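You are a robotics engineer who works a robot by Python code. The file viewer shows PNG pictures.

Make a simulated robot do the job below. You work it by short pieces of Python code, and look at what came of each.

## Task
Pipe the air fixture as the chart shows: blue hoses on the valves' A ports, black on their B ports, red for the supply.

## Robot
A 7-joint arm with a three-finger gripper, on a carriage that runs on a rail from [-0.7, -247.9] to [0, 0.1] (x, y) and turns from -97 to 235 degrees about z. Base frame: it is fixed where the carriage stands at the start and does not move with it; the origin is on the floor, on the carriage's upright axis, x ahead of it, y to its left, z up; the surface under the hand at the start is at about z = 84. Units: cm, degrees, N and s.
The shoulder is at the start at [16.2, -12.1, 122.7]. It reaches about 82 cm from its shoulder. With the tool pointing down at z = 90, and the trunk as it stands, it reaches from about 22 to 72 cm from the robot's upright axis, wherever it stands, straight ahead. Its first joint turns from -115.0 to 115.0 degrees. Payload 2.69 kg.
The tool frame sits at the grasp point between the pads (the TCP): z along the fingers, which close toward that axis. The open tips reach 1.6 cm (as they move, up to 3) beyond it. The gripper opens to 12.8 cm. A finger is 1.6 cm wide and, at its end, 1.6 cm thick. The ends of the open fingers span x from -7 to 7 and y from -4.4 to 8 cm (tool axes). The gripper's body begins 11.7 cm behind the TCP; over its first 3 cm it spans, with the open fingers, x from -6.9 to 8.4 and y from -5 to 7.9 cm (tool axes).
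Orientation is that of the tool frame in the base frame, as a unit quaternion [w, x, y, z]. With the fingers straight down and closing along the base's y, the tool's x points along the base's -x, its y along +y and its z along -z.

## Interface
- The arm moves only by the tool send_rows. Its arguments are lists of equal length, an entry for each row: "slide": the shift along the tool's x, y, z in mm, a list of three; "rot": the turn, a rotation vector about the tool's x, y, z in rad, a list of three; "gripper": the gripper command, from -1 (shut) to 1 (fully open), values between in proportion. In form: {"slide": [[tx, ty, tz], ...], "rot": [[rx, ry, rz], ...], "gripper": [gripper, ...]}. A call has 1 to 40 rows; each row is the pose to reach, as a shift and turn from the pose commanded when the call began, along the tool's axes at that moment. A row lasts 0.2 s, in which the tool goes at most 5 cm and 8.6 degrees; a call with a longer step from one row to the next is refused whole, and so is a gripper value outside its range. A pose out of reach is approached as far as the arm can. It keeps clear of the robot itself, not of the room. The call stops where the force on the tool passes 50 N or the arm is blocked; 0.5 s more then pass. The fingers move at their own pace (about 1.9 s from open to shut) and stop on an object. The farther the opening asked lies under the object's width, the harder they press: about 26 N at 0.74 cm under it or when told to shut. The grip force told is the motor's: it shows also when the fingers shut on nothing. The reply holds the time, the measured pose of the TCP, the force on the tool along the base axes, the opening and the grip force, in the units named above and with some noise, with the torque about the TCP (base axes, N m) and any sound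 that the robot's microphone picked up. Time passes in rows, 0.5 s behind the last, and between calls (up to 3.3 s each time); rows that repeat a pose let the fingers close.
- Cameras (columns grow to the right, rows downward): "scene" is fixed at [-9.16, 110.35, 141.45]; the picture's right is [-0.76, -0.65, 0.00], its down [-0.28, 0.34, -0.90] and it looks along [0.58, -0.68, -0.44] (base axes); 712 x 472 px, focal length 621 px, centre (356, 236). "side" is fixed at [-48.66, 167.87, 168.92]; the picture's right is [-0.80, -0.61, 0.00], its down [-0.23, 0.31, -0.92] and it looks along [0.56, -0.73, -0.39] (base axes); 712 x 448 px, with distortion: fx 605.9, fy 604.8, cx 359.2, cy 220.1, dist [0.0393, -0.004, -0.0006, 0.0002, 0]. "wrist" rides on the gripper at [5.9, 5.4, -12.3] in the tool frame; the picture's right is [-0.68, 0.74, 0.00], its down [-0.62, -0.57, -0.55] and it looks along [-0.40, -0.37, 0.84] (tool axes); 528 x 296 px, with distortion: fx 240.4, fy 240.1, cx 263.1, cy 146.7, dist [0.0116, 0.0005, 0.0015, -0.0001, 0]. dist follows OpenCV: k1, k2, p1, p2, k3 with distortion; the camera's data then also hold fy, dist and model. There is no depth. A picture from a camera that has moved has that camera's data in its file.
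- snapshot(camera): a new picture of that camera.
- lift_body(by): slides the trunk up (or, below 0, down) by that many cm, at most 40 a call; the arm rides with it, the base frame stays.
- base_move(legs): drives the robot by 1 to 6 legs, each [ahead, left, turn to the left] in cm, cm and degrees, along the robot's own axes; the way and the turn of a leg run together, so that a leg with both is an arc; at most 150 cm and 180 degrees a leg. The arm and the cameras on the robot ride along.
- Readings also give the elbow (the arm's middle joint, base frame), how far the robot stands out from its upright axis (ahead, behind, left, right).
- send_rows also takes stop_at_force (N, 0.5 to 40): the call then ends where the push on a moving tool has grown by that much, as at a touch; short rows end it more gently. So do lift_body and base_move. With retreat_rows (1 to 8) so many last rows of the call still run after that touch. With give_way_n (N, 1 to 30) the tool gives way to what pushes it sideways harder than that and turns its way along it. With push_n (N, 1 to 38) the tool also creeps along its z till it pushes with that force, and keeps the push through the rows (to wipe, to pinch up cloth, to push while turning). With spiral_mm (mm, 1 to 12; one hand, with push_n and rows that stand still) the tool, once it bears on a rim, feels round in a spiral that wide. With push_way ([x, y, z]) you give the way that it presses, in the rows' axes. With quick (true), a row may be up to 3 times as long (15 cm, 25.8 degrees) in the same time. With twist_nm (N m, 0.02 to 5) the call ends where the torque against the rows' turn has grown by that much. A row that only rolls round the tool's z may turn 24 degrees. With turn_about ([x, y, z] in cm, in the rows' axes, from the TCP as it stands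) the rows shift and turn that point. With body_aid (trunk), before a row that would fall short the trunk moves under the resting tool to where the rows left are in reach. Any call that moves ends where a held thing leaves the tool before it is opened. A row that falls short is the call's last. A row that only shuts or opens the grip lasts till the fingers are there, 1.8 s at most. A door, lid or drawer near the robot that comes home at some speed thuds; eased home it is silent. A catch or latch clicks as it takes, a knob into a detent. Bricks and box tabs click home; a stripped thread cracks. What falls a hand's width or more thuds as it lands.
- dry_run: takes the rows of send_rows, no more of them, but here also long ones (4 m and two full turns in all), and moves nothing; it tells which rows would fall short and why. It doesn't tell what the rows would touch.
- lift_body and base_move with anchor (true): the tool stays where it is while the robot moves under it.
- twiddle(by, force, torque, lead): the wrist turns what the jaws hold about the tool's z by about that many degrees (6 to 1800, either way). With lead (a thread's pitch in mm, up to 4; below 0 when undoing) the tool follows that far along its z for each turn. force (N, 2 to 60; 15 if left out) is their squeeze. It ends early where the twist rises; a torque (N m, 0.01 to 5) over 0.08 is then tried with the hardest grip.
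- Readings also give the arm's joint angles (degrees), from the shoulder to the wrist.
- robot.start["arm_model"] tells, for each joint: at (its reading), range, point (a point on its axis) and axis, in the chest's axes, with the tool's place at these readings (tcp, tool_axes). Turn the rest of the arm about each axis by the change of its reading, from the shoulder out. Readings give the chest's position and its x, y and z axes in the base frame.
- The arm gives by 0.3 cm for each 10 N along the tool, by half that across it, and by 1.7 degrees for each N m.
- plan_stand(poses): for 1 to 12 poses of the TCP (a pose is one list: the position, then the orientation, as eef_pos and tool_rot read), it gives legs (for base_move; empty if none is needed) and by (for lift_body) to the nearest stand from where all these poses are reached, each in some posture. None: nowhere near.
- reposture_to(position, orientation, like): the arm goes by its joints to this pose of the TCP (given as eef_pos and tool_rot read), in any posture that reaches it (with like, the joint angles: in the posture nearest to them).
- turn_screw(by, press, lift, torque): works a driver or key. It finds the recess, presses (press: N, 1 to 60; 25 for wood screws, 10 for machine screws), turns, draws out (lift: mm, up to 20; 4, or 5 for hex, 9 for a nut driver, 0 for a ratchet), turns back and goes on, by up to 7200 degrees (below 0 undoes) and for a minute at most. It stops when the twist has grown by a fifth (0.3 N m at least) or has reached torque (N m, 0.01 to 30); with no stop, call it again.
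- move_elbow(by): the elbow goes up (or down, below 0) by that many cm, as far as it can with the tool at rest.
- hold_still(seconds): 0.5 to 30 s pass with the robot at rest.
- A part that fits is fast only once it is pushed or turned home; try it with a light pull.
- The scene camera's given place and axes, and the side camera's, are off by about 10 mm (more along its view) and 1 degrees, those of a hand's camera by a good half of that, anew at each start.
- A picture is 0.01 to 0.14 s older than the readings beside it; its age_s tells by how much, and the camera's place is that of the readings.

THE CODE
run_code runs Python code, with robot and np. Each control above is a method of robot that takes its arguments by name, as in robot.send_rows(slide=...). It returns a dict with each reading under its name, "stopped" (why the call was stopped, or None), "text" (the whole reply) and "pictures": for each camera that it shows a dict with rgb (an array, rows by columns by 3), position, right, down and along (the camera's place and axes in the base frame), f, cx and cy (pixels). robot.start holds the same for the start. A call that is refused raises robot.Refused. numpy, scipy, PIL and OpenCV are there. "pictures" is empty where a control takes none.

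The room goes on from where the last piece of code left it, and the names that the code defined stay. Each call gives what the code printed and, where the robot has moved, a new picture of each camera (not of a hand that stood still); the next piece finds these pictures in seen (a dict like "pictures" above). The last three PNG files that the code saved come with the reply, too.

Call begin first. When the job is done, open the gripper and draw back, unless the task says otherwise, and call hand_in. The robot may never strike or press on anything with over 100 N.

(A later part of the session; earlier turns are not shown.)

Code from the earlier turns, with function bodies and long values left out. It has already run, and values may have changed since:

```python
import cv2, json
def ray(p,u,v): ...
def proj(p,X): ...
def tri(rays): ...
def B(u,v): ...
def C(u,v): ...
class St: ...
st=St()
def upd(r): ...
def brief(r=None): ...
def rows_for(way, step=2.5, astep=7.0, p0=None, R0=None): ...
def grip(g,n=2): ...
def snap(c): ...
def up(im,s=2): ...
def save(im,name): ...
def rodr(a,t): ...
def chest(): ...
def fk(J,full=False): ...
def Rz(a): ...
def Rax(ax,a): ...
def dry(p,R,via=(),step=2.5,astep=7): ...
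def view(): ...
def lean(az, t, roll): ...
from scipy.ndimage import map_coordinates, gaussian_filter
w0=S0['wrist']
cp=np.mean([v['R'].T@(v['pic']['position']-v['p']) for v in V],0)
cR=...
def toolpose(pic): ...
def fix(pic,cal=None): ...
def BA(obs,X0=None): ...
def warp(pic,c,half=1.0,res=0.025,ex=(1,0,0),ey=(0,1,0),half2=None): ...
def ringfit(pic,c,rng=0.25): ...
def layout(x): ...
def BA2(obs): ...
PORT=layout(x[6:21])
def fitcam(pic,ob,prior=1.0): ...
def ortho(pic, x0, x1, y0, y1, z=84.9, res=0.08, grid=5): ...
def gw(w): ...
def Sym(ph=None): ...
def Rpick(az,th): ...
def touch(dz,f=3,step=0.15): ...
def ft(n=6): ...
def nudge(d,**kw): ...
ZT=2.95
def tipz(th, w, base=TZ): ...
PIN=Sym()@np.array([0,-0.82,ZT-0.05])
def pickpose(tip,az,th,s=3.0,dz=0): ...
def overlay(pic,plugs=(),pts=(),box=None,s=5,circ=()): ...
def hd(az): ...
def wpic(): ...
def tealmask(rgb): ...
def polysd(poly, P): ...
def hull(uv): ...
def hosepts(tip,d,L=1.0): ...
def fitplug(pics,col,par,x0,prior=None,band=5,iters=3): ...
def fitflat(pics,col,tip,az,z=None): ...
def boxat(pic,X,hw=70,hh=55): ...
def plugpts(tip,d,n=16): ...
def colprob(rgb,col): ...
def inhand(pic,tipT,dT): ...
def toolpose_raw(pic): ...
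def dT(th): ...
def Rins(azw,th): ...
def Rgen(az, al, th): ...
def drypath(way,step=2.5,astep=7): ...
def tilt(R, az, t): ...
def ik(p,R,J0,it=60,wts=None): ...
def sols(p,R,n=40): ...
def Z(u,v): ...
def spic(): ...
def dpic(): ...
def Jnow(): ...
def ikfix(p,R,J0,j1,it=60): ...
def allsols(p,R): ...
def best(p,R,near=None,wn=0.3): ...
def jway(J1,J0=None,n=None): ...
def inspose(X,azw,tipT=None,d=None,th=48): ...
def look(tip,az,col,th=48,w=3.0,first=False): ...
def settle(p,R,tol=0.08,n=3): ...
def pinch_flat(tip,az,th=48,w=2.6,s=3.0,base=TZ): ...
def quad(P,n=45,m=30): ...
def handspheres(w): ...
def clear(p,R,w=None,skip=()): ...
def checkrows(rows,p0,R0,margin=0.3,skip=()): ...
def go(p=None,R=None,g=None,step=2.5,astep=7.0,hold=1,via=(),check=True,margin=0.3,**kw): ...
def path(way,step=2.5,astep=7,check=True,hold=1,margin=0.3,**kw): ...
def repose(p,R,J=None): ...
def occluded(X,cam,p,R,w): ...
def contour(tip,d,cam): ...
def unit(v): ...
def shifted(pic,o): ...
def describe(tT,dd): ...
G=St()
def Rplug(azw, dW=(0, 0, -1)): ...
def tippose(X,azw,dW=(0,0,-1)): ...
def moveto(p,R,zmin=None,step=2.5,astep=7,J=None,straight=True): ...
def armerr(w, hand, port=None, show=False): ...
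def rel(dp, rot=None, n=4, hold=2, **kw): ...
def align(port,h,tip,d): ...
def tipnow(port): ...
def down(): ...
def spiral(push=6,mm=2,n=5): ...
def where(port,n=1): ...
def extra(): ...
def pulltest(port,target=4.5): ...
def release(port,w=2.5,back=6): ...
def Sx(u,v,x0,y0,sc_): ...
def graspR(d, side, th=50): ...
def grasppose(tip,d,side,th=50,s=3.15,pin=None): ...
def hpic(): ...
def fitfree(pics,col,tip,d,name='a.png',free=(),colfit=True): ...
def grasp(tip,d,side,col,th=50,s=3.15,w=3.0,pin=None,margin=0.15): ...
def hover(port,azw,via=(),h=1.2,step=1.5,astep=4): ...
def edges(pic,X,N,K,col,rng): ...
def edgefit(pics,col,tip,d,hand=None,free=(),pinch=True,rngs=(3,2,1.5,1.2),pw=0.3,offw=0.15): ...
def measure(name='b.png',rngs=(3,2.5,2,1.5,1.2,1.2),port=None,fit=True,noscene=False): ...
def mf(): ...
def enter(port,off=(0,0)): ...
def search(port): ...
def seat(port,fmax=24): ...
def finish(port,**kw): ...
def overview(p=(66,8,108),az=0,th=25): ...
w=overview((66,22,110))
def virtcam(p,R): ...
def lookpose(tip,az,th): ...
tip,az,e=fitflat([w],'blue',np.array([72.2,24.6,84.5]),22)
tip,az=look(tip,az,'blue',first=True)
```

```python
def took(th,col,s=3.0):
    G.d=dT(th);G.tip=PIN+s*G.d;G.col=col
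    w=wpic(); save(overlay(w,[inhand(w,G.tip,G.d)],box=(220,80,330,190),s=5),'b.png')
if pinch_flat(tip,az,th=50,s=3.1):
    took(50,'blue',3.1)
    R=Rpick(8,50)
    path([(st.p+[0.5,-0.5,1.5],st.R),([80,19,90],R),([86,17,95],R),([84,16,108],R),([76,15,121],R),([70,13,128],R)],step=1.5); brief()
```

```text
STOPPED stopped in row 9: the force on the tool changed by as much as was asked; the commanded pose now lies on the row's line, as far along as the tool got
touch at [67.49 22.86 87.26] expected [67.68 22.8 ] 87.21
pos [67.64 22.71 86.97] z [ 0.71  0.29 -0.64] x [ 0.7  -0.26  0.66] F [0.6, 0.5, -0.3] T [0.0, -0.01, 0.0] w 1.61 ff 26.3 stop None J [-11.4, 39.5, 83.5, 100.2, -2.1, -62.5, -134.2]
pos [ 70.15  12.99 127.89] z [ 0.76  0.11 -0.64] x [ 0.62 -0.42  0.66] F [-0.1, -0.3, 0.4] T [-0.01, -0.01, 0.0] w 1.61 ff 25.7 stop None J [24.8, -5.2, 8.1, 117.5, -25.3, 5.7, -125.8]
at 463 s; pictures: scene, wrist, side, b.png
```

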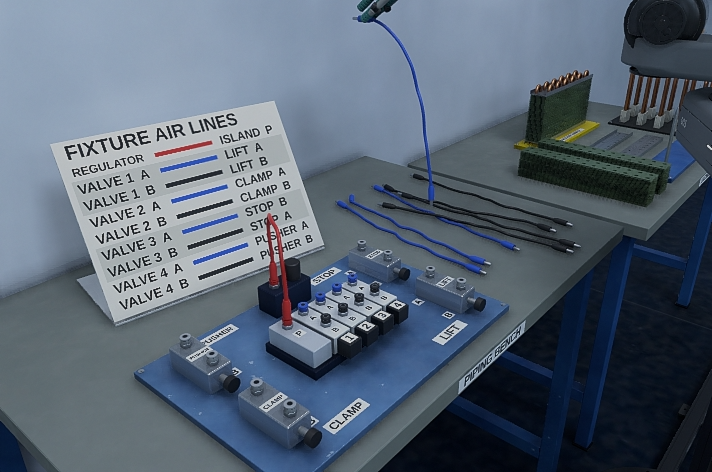

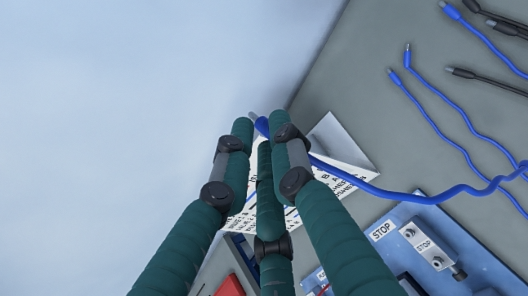

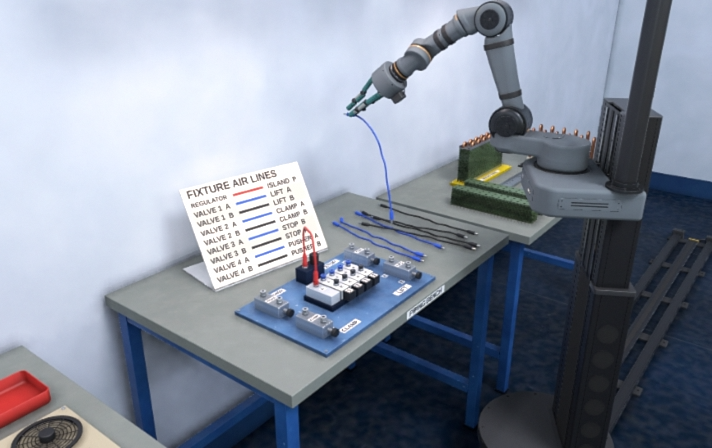

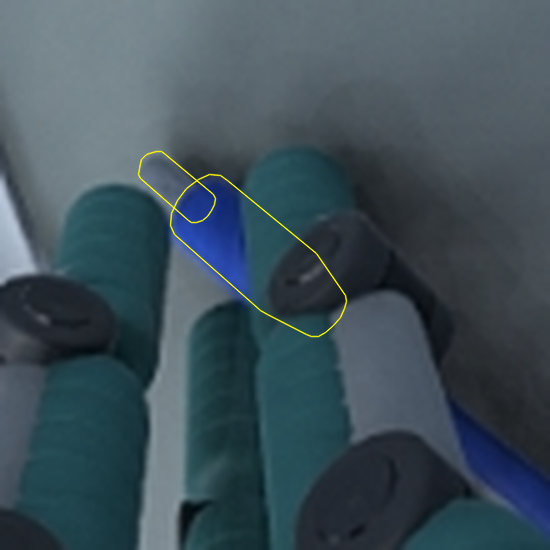

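```python
def best(p,R,near=None,wn=0.15):
    S=allsols(p,R); near=Jnow() if near is None else near
    def c(J): return 0.7*abs(J[4])+0.5*abs(J[0])+2*max(0,abs(J[6])-140)+2*max(0,abs(J[1])-90)+2*max(0,J[3]-125)+2*max(0,25-J[3])+1.0*max(0,20-abs(J[5]))+wn*np.abs(J-near).sum()/2
    return min(S,key=c) if S else None
R1=tilt(Rins(185,48),10,18)
moveto([62,12,124],R1,step=2,astep=5); brief()
moveto([56,24,122],tilt(Rins(190,48),-50,24),step=2,astep=4); brief()
upd(robot.hold_still(seconds=4))
moveto([52,36,121],tilt(Rins(195,48),-90,22),step=2,astep=4); brief()
upd(robot.hold_still(seconds=8))
```

```text
pos [ 61.77  11.94 124.09] z [ 0.41  0.01 -0.91] x [-0.83  0.42 -0.37] F [0.2, 0.2, -0.1] T [-0.02, 0.02, 0.01] w 1.61 ff 25.7 stop None J [-17.2, 52.4, 16.9, 95.4, -9.6, 50.6, 4.4]
pos [ 56.05  23.81 122.05] z [ 0.44  0.38 -0.81] x [-0.83  0.51 -0.22] F [0.2, 0.1, -0.1] T [-0.01, 0.03, -0.03] w 1.61 ff 25.8 stop None J [-22.7, 57.0, 10.3, 117.5, 36.0, 39.4, -21.3]
pos [ 52.08  36.34 121.1 ] z [ 0.65  0.44 -0.62] x [-0.75  0.51 -0.42] F [-0.2, 0.2, 0.4] T [0.03, 0.02, -0.01] w 1.61 ff 25.7 stop None J [-46.1, 63.5, 13.1, 133.2, -40.2, -26.0, 95.2]
at 495 s; pictures: scene, wrist, side
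```

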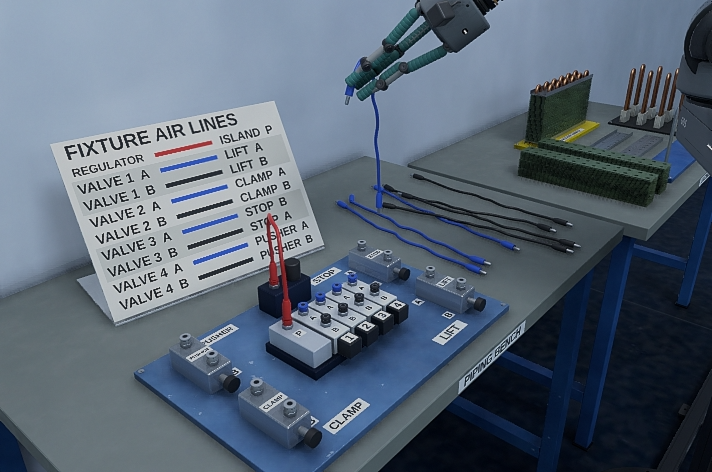

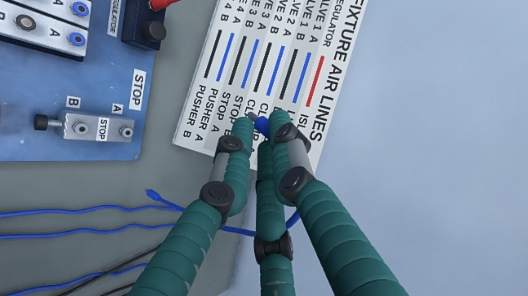

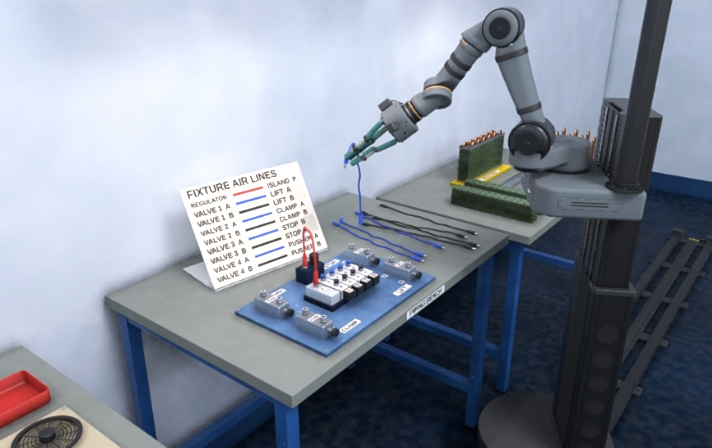

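```python
w=hpic();s=spic();d_=dpic()
X,er=tri([ray(s,379,211),ray(w,146,190),ray(d_,360.5,226)]);print(X,er,X-st.p)
tip,d=measure()
```

```text
[60.55 22.67 92.15] [0.037893937056621134, 0.030426141198239384, 0.05770358722484386] [  8.49 -13.65 -28.94]
th 48.8 yaw 1.0 tip(sym) [0.05 1.22 5.09]  s 3.10  cross z 2.76 x -0.00 | scene off [-0.31 -0.26] | arm err [0. 0. 0.] [] | d [ 0.02  0.36 -0.93] | tip [ 54.57  38.53 116.94]
at 499 s; pictures: b.png
```

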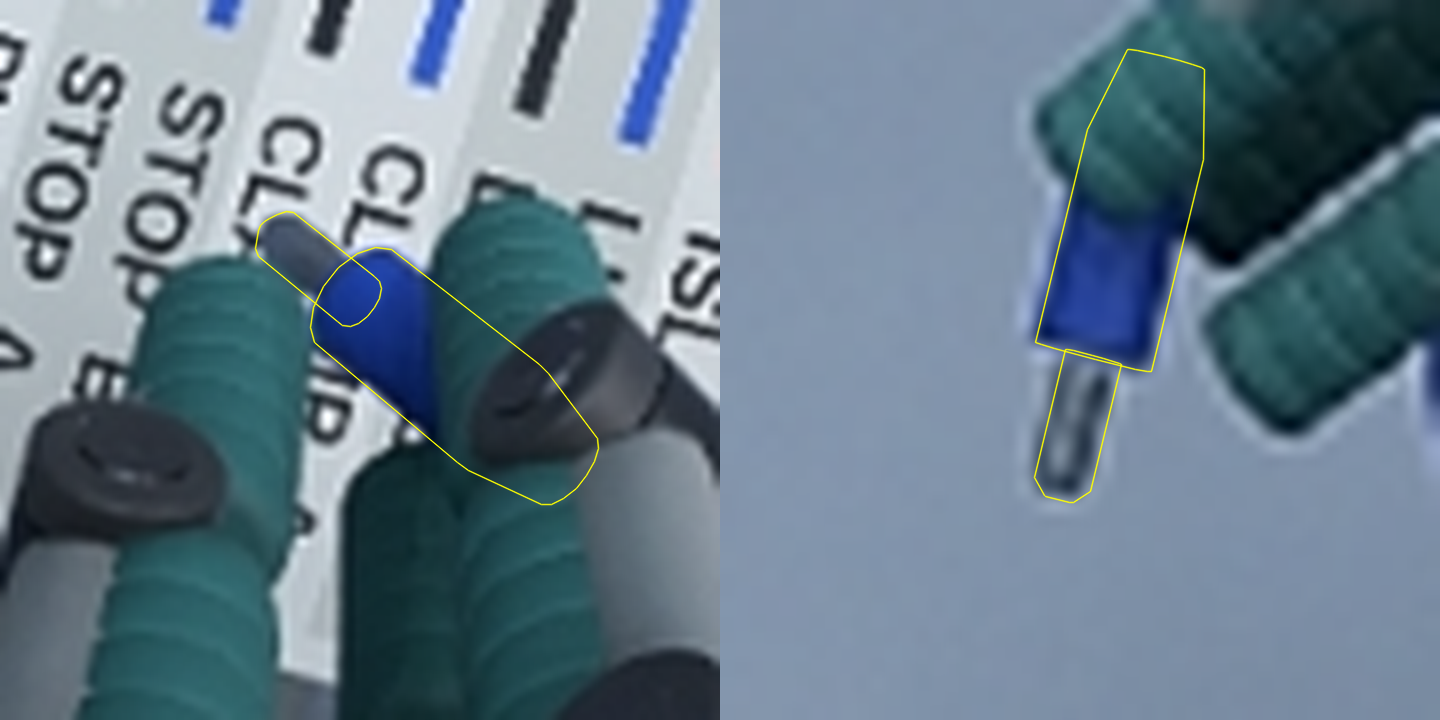

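```python
moveto([65,33,115],st.R,step=1.5,astep=3); upd(robot.hold_still(seconds=3)); brief()
Ra=tilt(Rplug(200),-50,14)
ph,Rh=tippose(PORT['A4']+[0,0,1.2],205)
path([([65,33,112.5],st.R),([58,37,106],Ra),([51,41,101],tilt(Rh,-50,6)),(ph+[0,0,2],Rh),(ph,Rh)],step=1.2,astep=3,hold=3); brief()
print(clear(*tippose(PORT['A4']-[0,0,1.6],205))[:3])
tip,d=measure(port='A4')
save(up(G.s['rgb'][170:350,220:440],5),'a.png')
```

```text
pos [ 65.    32.84 114.93] z [ 0.65  0.44 -0.62] x [-0.75  0.52 -0.42] F [0.0, -0.4, -1.2] T [0.04, 0.01, 0.02] w 1.61 ff 25.6 stop None J [-29.9, 53.4, 34.5, 114.3, -44.7, -30.8, 97.3]
pos [47.08 42.47 97.06] z [ 0.59  0.28 -0.75] x [-0.8   0.2  -0.56] F [-0.1, 0.7, 0.0] T [0.01, 0.01, 0.0] w 1.61 ff 25.7 stop None J [-80.1, 81.7, 62.0, 106.2, 13.6, -33.9, 38.5]
[(0.61, 'A4'), (0.83, 'island'), (1.01, 'B4')]
th 48.2 yaw -0.5 tip(sym) [-0.03  1.23  5.07]  s 3.08  cross z 2.77 x -0.00 | scene off [0.02 0.01] | arm err [0.11 0.1  0.01] ['A2', 'A3', 'A4', 'B3', 'B4', 'LA'] | d [-0.02  0.02 -1.  ] | tip [-0.07  0.08  1.06]
at 515 s; pictures: scene, wrist, side, b.png, a.png
```

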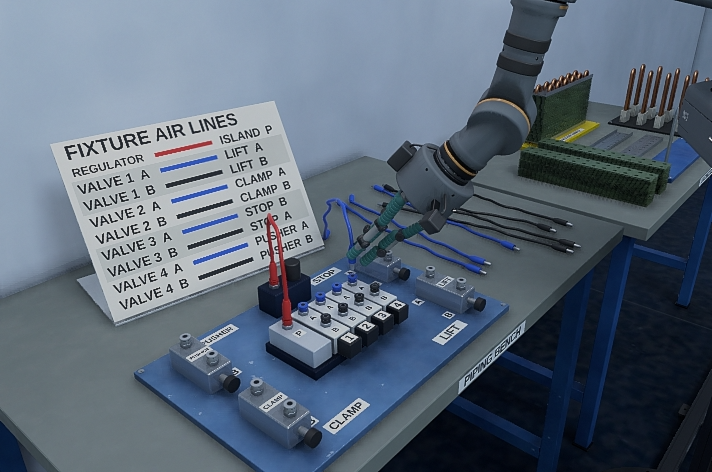

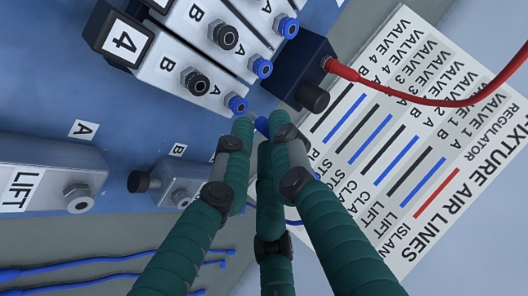

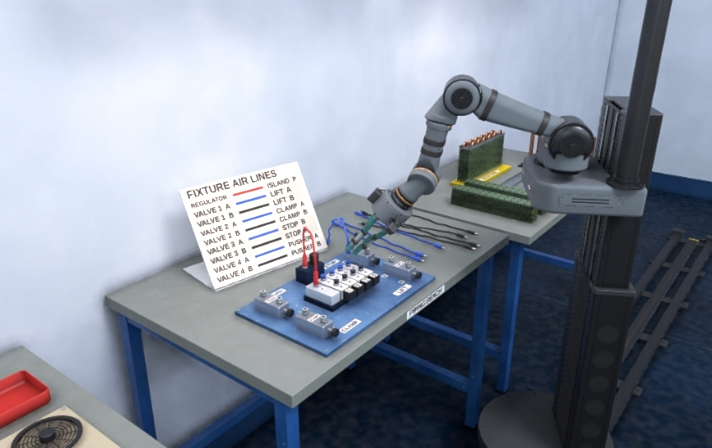

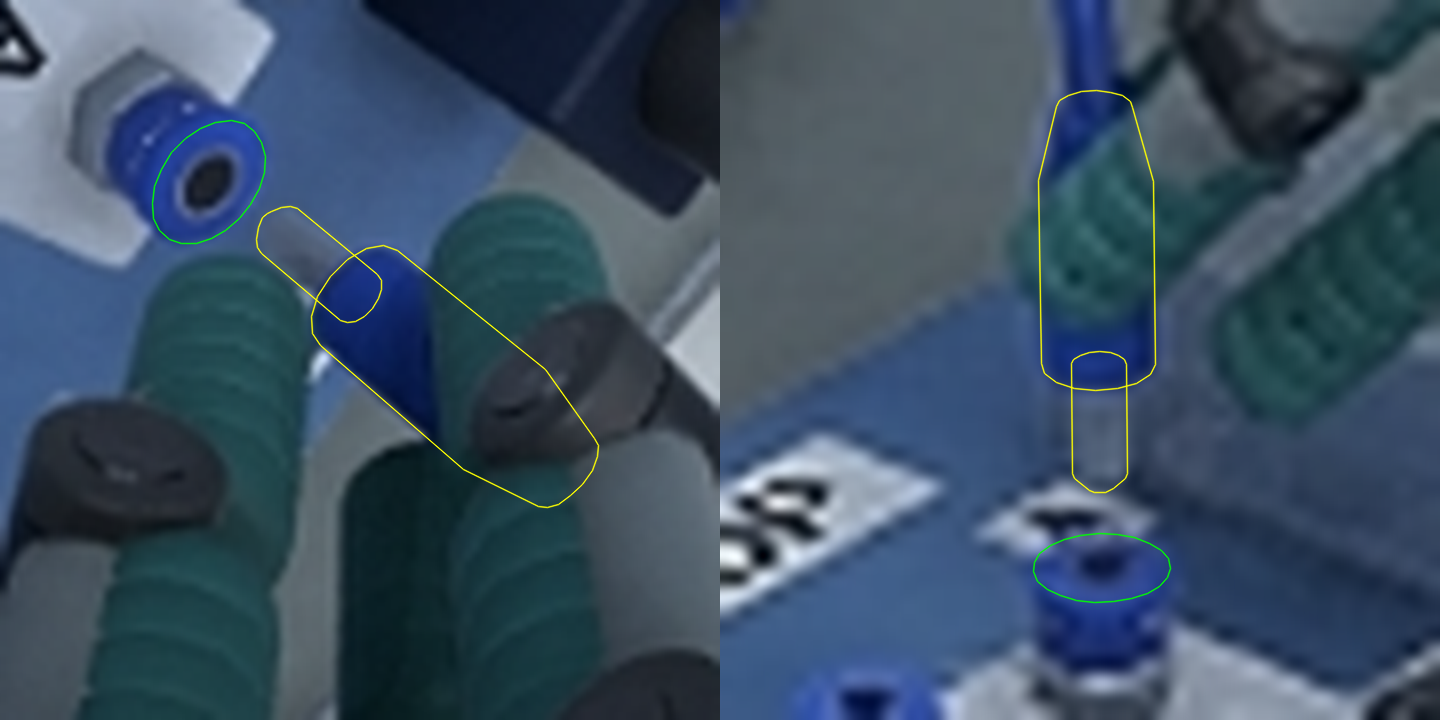

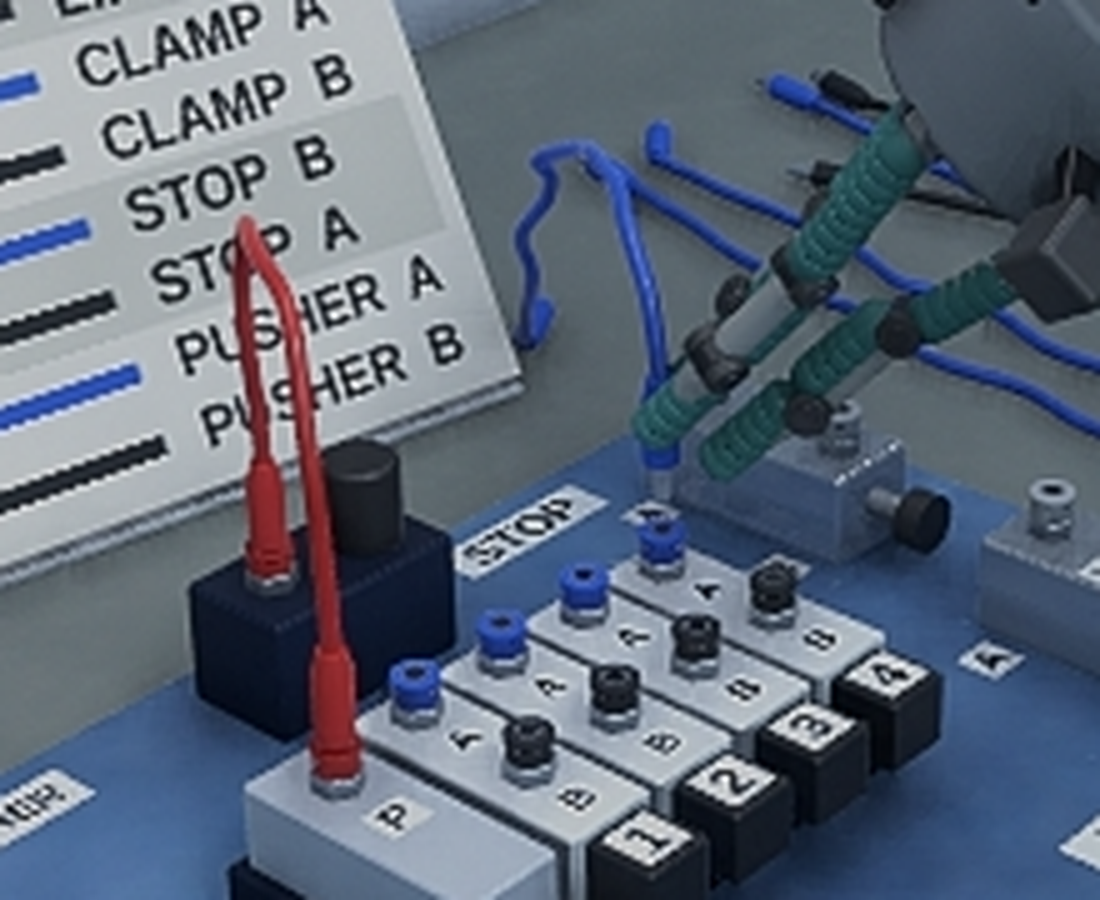

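```python
if finish('A4'):
    go(st.p+[2,-6,8],step=1.5); s=spic(); save(up(s['rgb'][170:350,220:440],5),'a.png')
```

```text
aligned [-0.03  0.05  0.27]
  [ 0.04 -0.03  0.07] [ 0.4   0.2  -0.08]
  [ 0.02 -0.02 -0.11] [ 0.16  0.16 -0.23]
  [-0.    0.01 -0.3 ] [-0.55  0.43  0.46]
  [-0.    0.01 -0.37] [-0.45  0.03  1.54]
  [ 0.    0.01 -0.47] [-0.62 -0.63  3.57]
in at (0, 0)
  [-0.    0.01 -0.53] [-0.57 -0.33  4.94] 1.61 []
  [ 0.01  0.02 -0.83] [-0.34 -0.31  4.13] 1.61 []
  [ 0.01  0.02 -0.9 ] [-1.17 -0.55  6.97] 1.61 []
  [ 0.02  0.02 -0.94] [-1.   -0.77  9.06] 1.61 []
  [ 0.03  0.02 -0.99] [-0.56 -0.07 12.51] 1.61 []
  [ 0.07  0.03 -1.08] [-0.89 -0.36 14.9 ] 1.61 []
  [ 0.09  0.05 -1.44] [-0.6  -0.3  14.64] 1.61 ['heard: snap']
th 48.2 yaw -0.5 tip(sym) [-0.03  1.23  5.07]  s 3.08  cross z 2.77 x -0.00 | scene off [0. 0.] | arm err [0.01 0.02 0.11] ['A2', 'A3', 'B3', 'B4', 'LA'] | d [-0.    0.03 -1.  ] | tip [ 0.09  0.05 -1.44]
unloaded [ 0.03  0.03 -1.44] [2.4  0.46 2.29]
pull [-0.02  0.   -1.44] [ 0.47  0.96 -8.02] []
holds True
open 2.49 [0.36, 0.01, 0.19] []
pos [43.38 40.81 98.95] z [ 0.6   0.28 -0.75] x [-0.8   0.2  -0.56] F [-0.7, -0.1, 0.9] T [0.0, 0.03, 0.0] w 2.49 ff 0.1 stop None J [-85.5, 86.7, 56.7, 115.5, 15.3, -38.9, 40.4]
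at 544 s; pictures: scene, wrist, side, b.png, a.png
```

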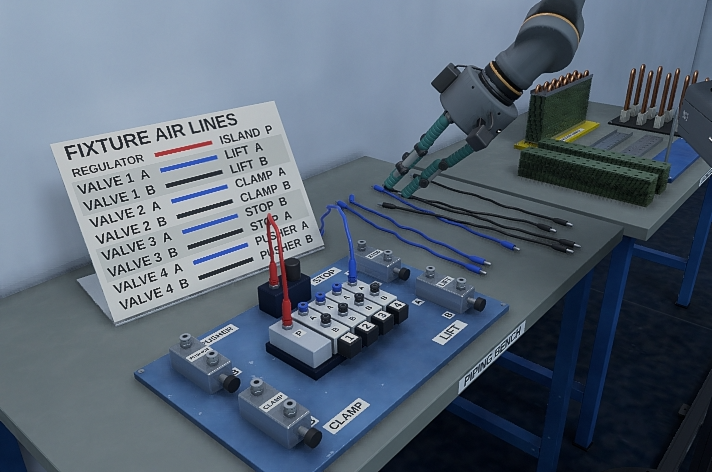

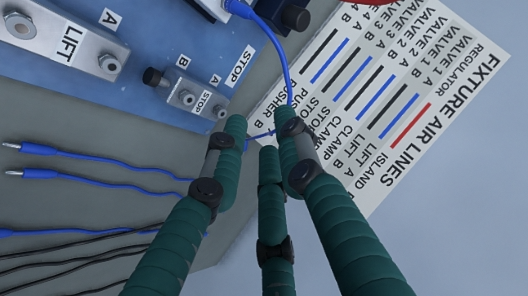

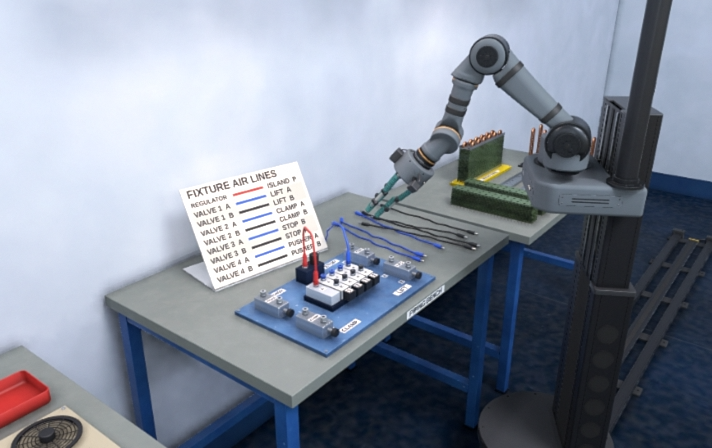

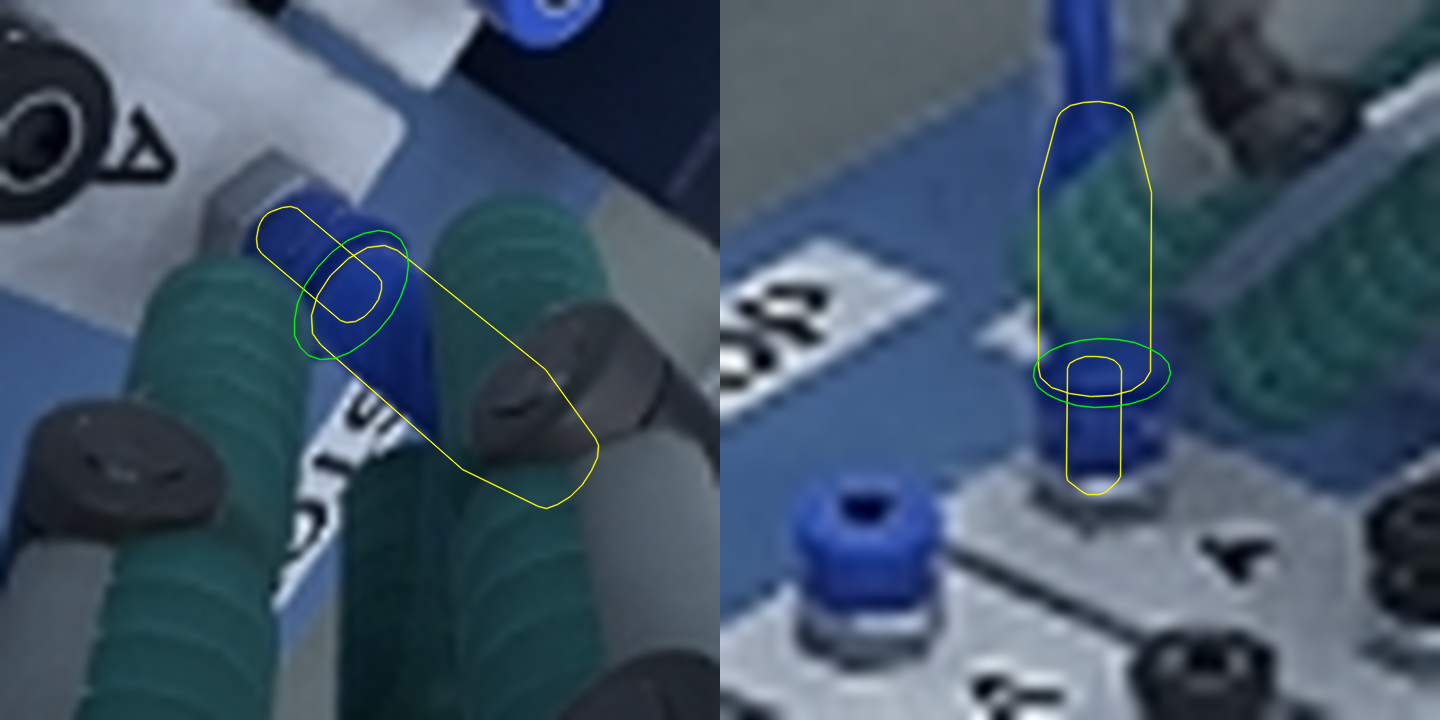

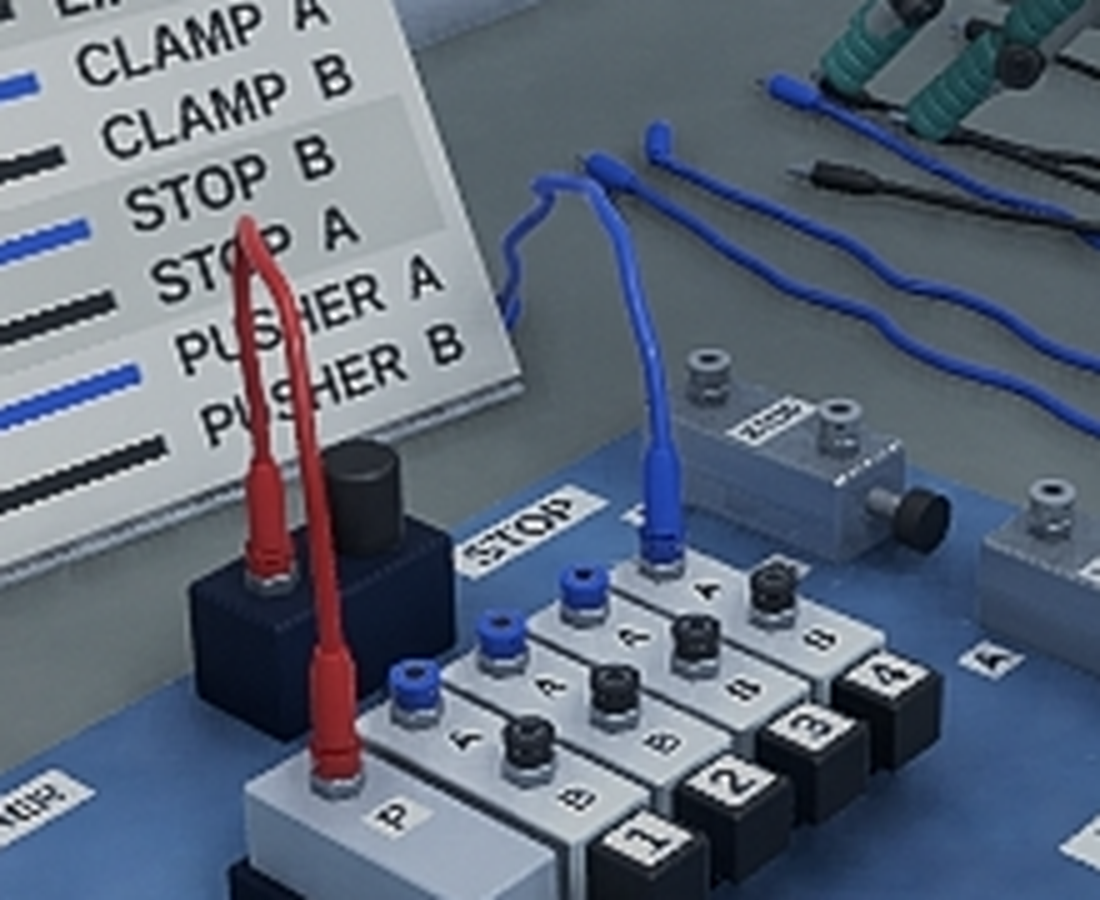

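```python
st.g=gw(3); moveto([58,20,108],Rpick(0,30)); go([68,22,100],Rpick(0,25)); upd(robot.hold_still(seconds=1)); brief()
w=hpic(); save(ortho(w,60,85,12,37,z=84.5,res=0.025),'a.png')
```

```text
pos [68.1  21.81 99.92] z [ 0.42 -0.   -0.91] x [ 0.78 -0.5   0.37] F [0.1, 0.7, -0.5] T [0.01, 0.01, 0.01] w 2.98 ff 0.0 stop None J [-10.5, 28.6, 53.3, 95.6, -41.7, 9.8, -102.0]
at 556 s; pictures: scene, wrist, side, a.png
```

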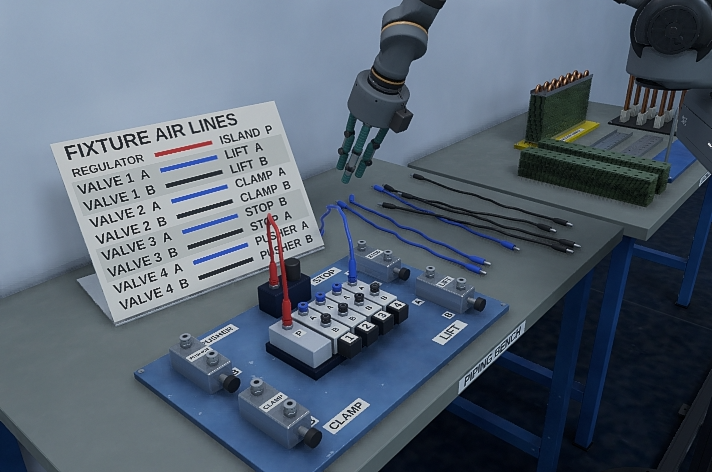

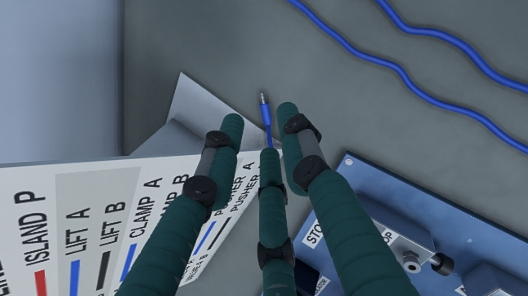

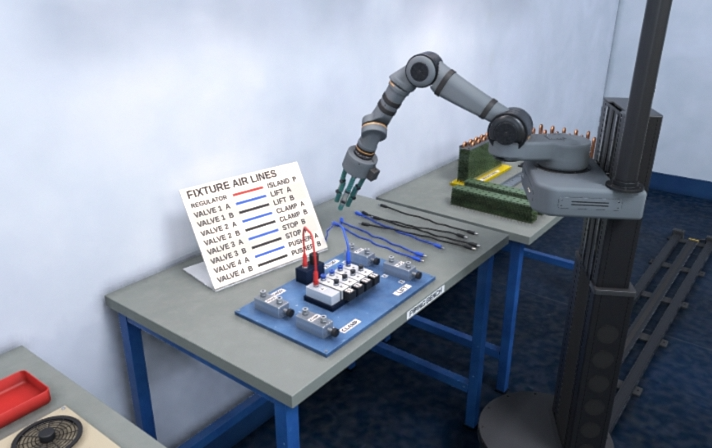

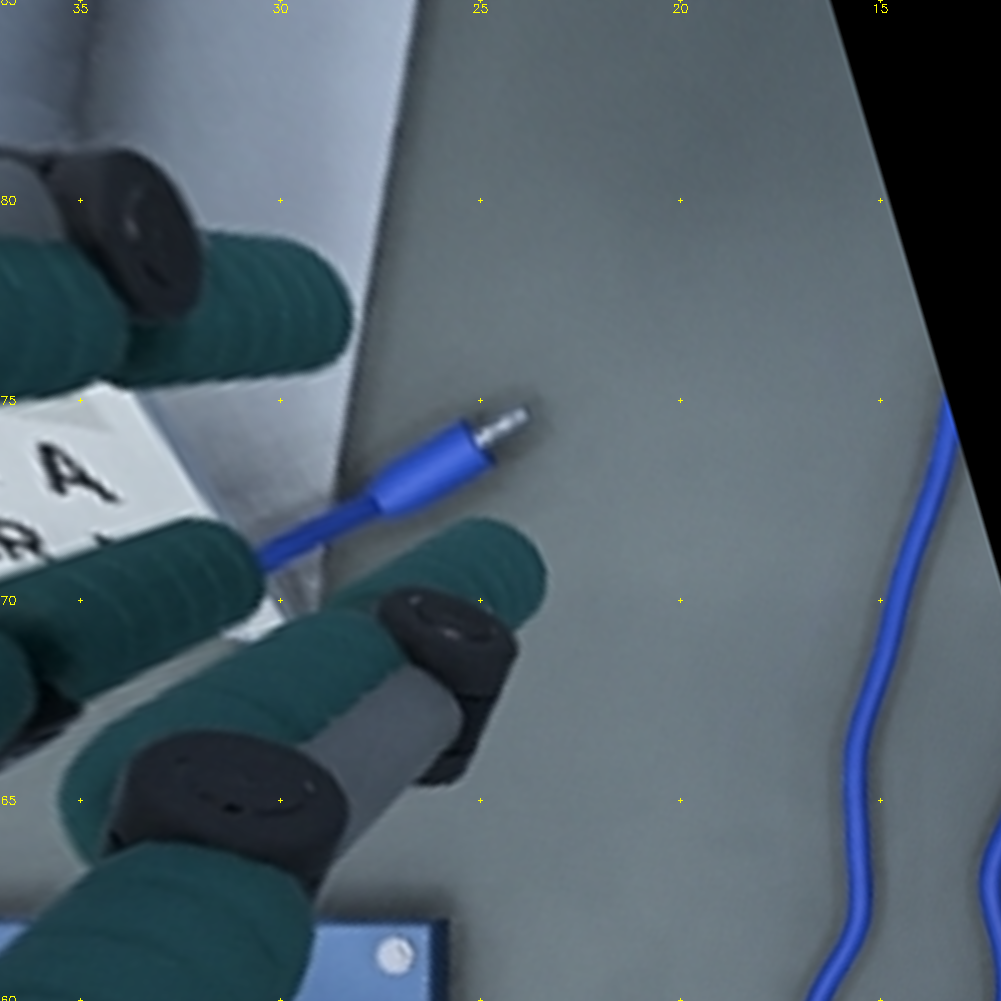

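```python
def hosetrace(pics,col,X0,X1,n=40):
    # rough 3D points of a hose: for planes between X0 and X1, the point that shows the colour in all pictures
    X0=np.array(X0,float);X1=np.array(X1,float);u=unit(np.r_[X1[:2]-X0[:2],0]);v=np.array([-u[1],u[0],0]);out=[]
    Cs=[cv2.GaussianBlur(colprob(q['rgb'],col).astype(np.float32),(0,0),0.8) for q in pics]
    A,Zz=np.meshgrid(np.arange(-7,7,0.15),np.arange(84.3,108,0.15))
    for t in np.linspace(0.1,0.95,n):
        c=X0+(X1-X0)*t;P=np.c_[c[0]+A.ravel()*v[0],c[1]+A.ravel()*v[1],Zz.ravel()];sc_=np.ones(len(P))
        for q,Cc in zip(pics,Cs):
            uv=proj(q,P); sc_*=map_coordinates(Cc,[uv[:,1],uv[:,0]],order=1)+0.02
        k=sc_.argmax(); out.append(np.r_[P[k],sc_[k]])
    return np.array(out)
go([64,14,104],Rpick(10,25)); upd(robot.hold_still(seconds=0.5)); w1=hpic(); s=spic()
go([60,26,106],Rpick(20,20)); upd(robot.hold_still(seconds=0.5)); w2=hpic(); 
H=hosetrace([w2,s],'blue',PORT['A4'],[72.5,27.7,84.5],12);print(H)
save(np.hstack([up(w1['rgb'],1.7),up(w2['rgb'],1.7)]),'a.png')
```

```text
[[ 55.58  47.69  89.25   0.96]
 [ 57.12  46.1   86.7    1.04]
 [ 54.17  37.94 101.55   1.03]
 [ 56.72  37.83  99.75   1.04]
 [ 58.34  36.36  98.85   1.04]
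 [ 59.79  34.64  97.65   0.62]
 [ 61.41  33.17  96.15   0.38]
 [ 61.42  29.34  96.     0.4 ]
 [ 65.58  31.59  94.8    0.85]
 [ 67.03  29.87  93.6    1.01]
 [ 68.31  27.9   92.7    0.95]
 [ 69.85  26.3   91.65   0.95]]
at 561 s; pictures: scene, wrist, side, a.png
```

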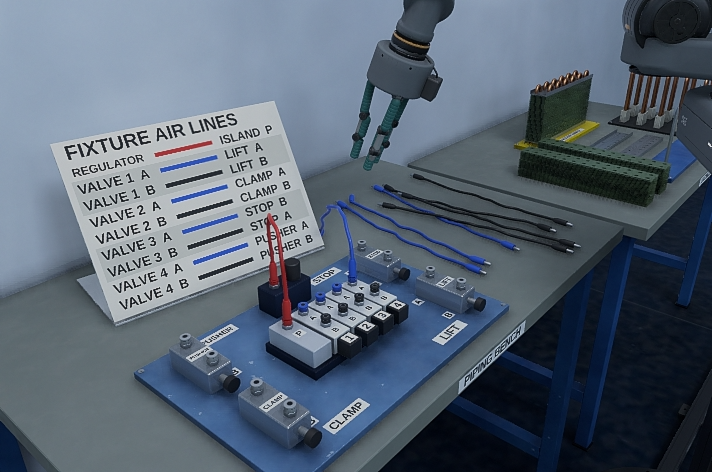

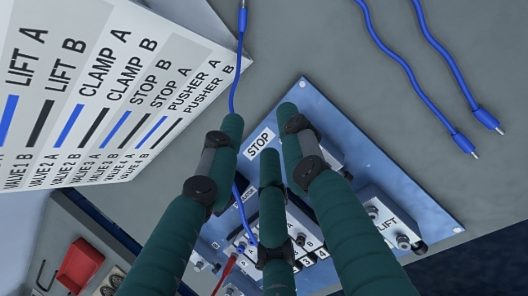

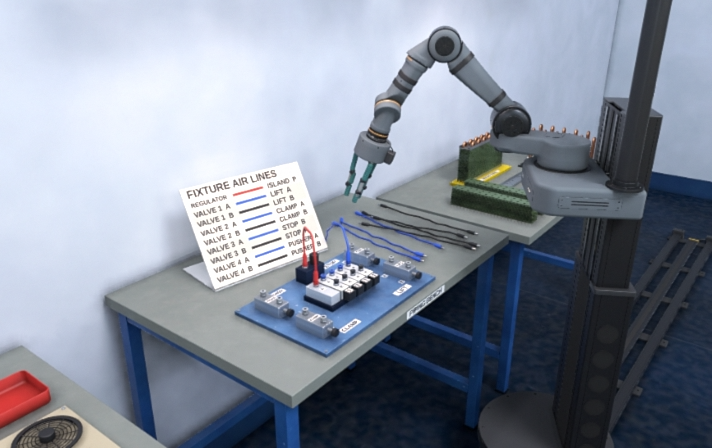

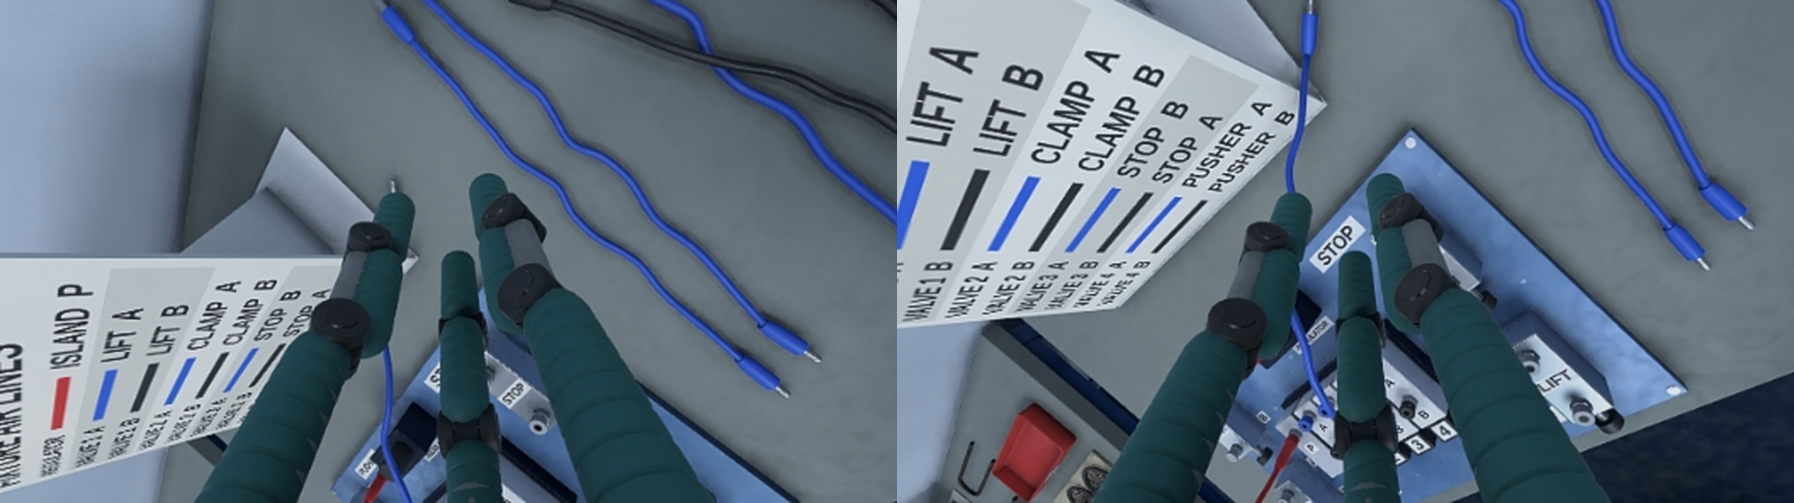

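```python
R=Rpick(20,20); tp=lambda X,R: np.array(X,float)-R[:,2]*ZT
grip(gw(0.6),2)
path([(tp([67.8,37.8,103],R),R),(tp([67.8,37.8,90],R),R)],step=1.5); brief()
ims=[snap('scene')['rgb'][170:300,290:420]]
path([(tp([63.5,30.5,90],R),R)],step=0.5); upd(robot.hold_still(seconds=3)); ims.append(snap('scene')['rgb'][170:300,290:420])
w=hpic()
save(up(np.hstack(ims),5),'b.png'); save(ortho(w,58,83,10,35,z=84.5,res=0.03),'a.png')
```

```text
pos [66.89 37.62 92.8 ] z [ 0.33  0.12 -0.94] x [ 0.93 -0.19  0.3 ] F [0.4, 0.2, -0.4] T [-0.02, 0.02, -0.01] w 0.55 ff 0.0 stop None J [11.9, -16.4, 71.9, 68.4, -21.1, 24.1, -127.9]
at 573 s; pictures: scene, wrist, side, b.png, a.png
```

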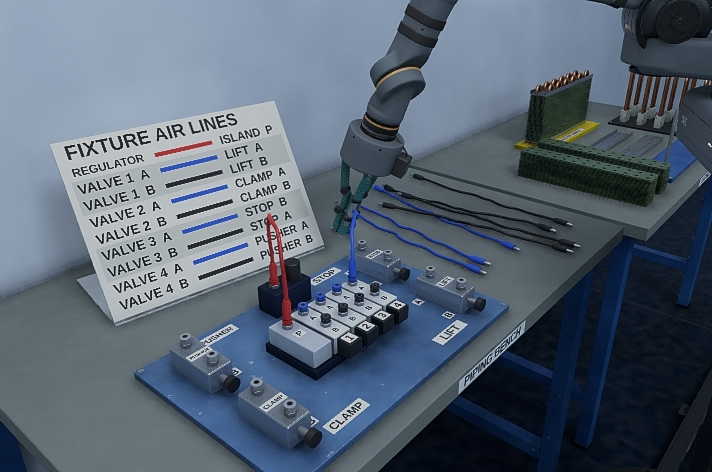

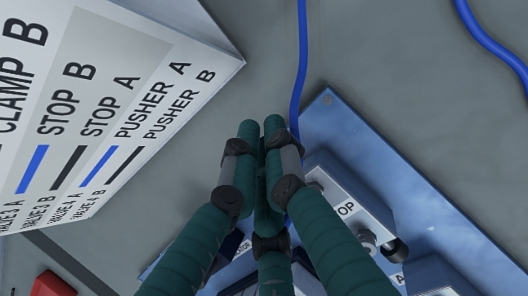

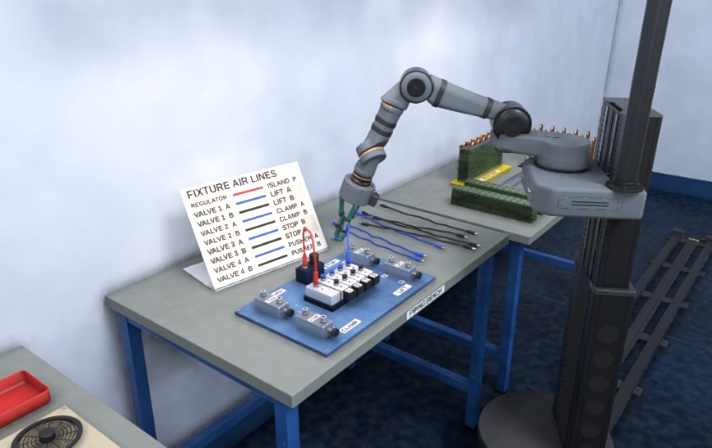

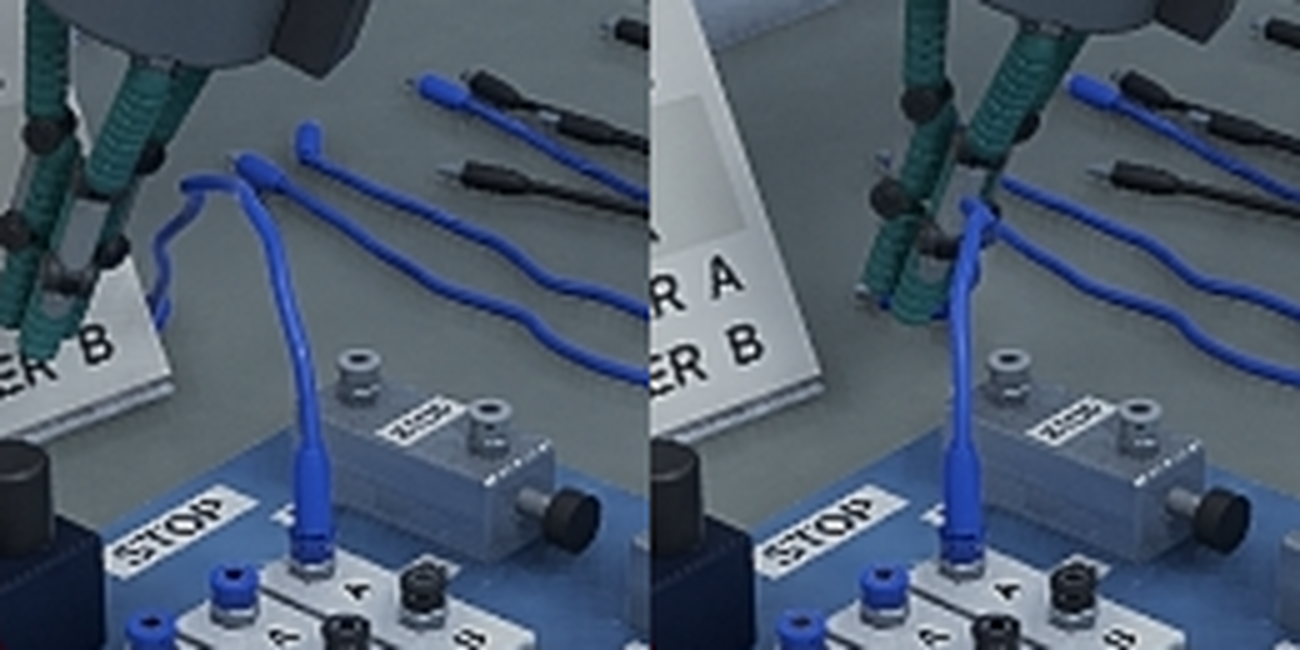

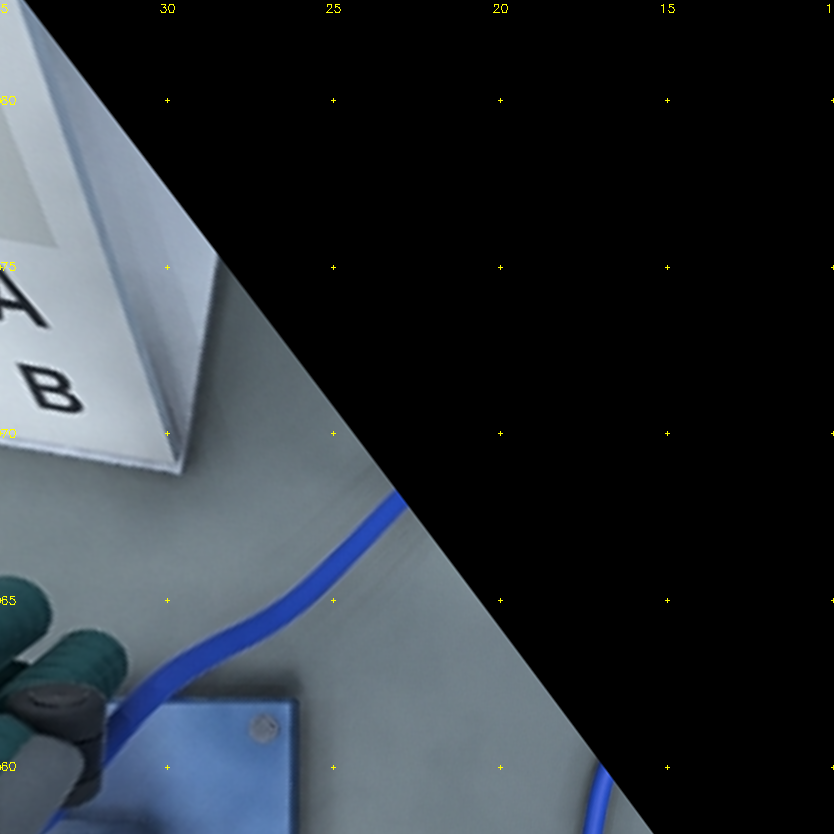

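```python
path([(st.p+[1.5,2.2,0],R),(st.p+[1.5,2.2,11],R)],step=1.5); 
go([68,22,101],Rpick(0,25),g=gw(3)); upd(robot.hold_still(seconds=2)); brief()
w=hpic(); save(ortho(w,60,85,12,37,z=84.5,res=0.025),'a.png')
```

```text
pos [ 68.1   21.94 100.99] z [ 0.42  0.   -0.91] x [ 0.79 -0.5   0.37] F [0.0, -0.8, 1.2] T [-0.01, -0.02, 0.0] w 2.93 ff 0.1 stop None J [12.9, -4.0, 50.1, 100.4, -59.1, 12.1, -77.8]
at 579 s; pictures: scene, wrist, side, a.png
```

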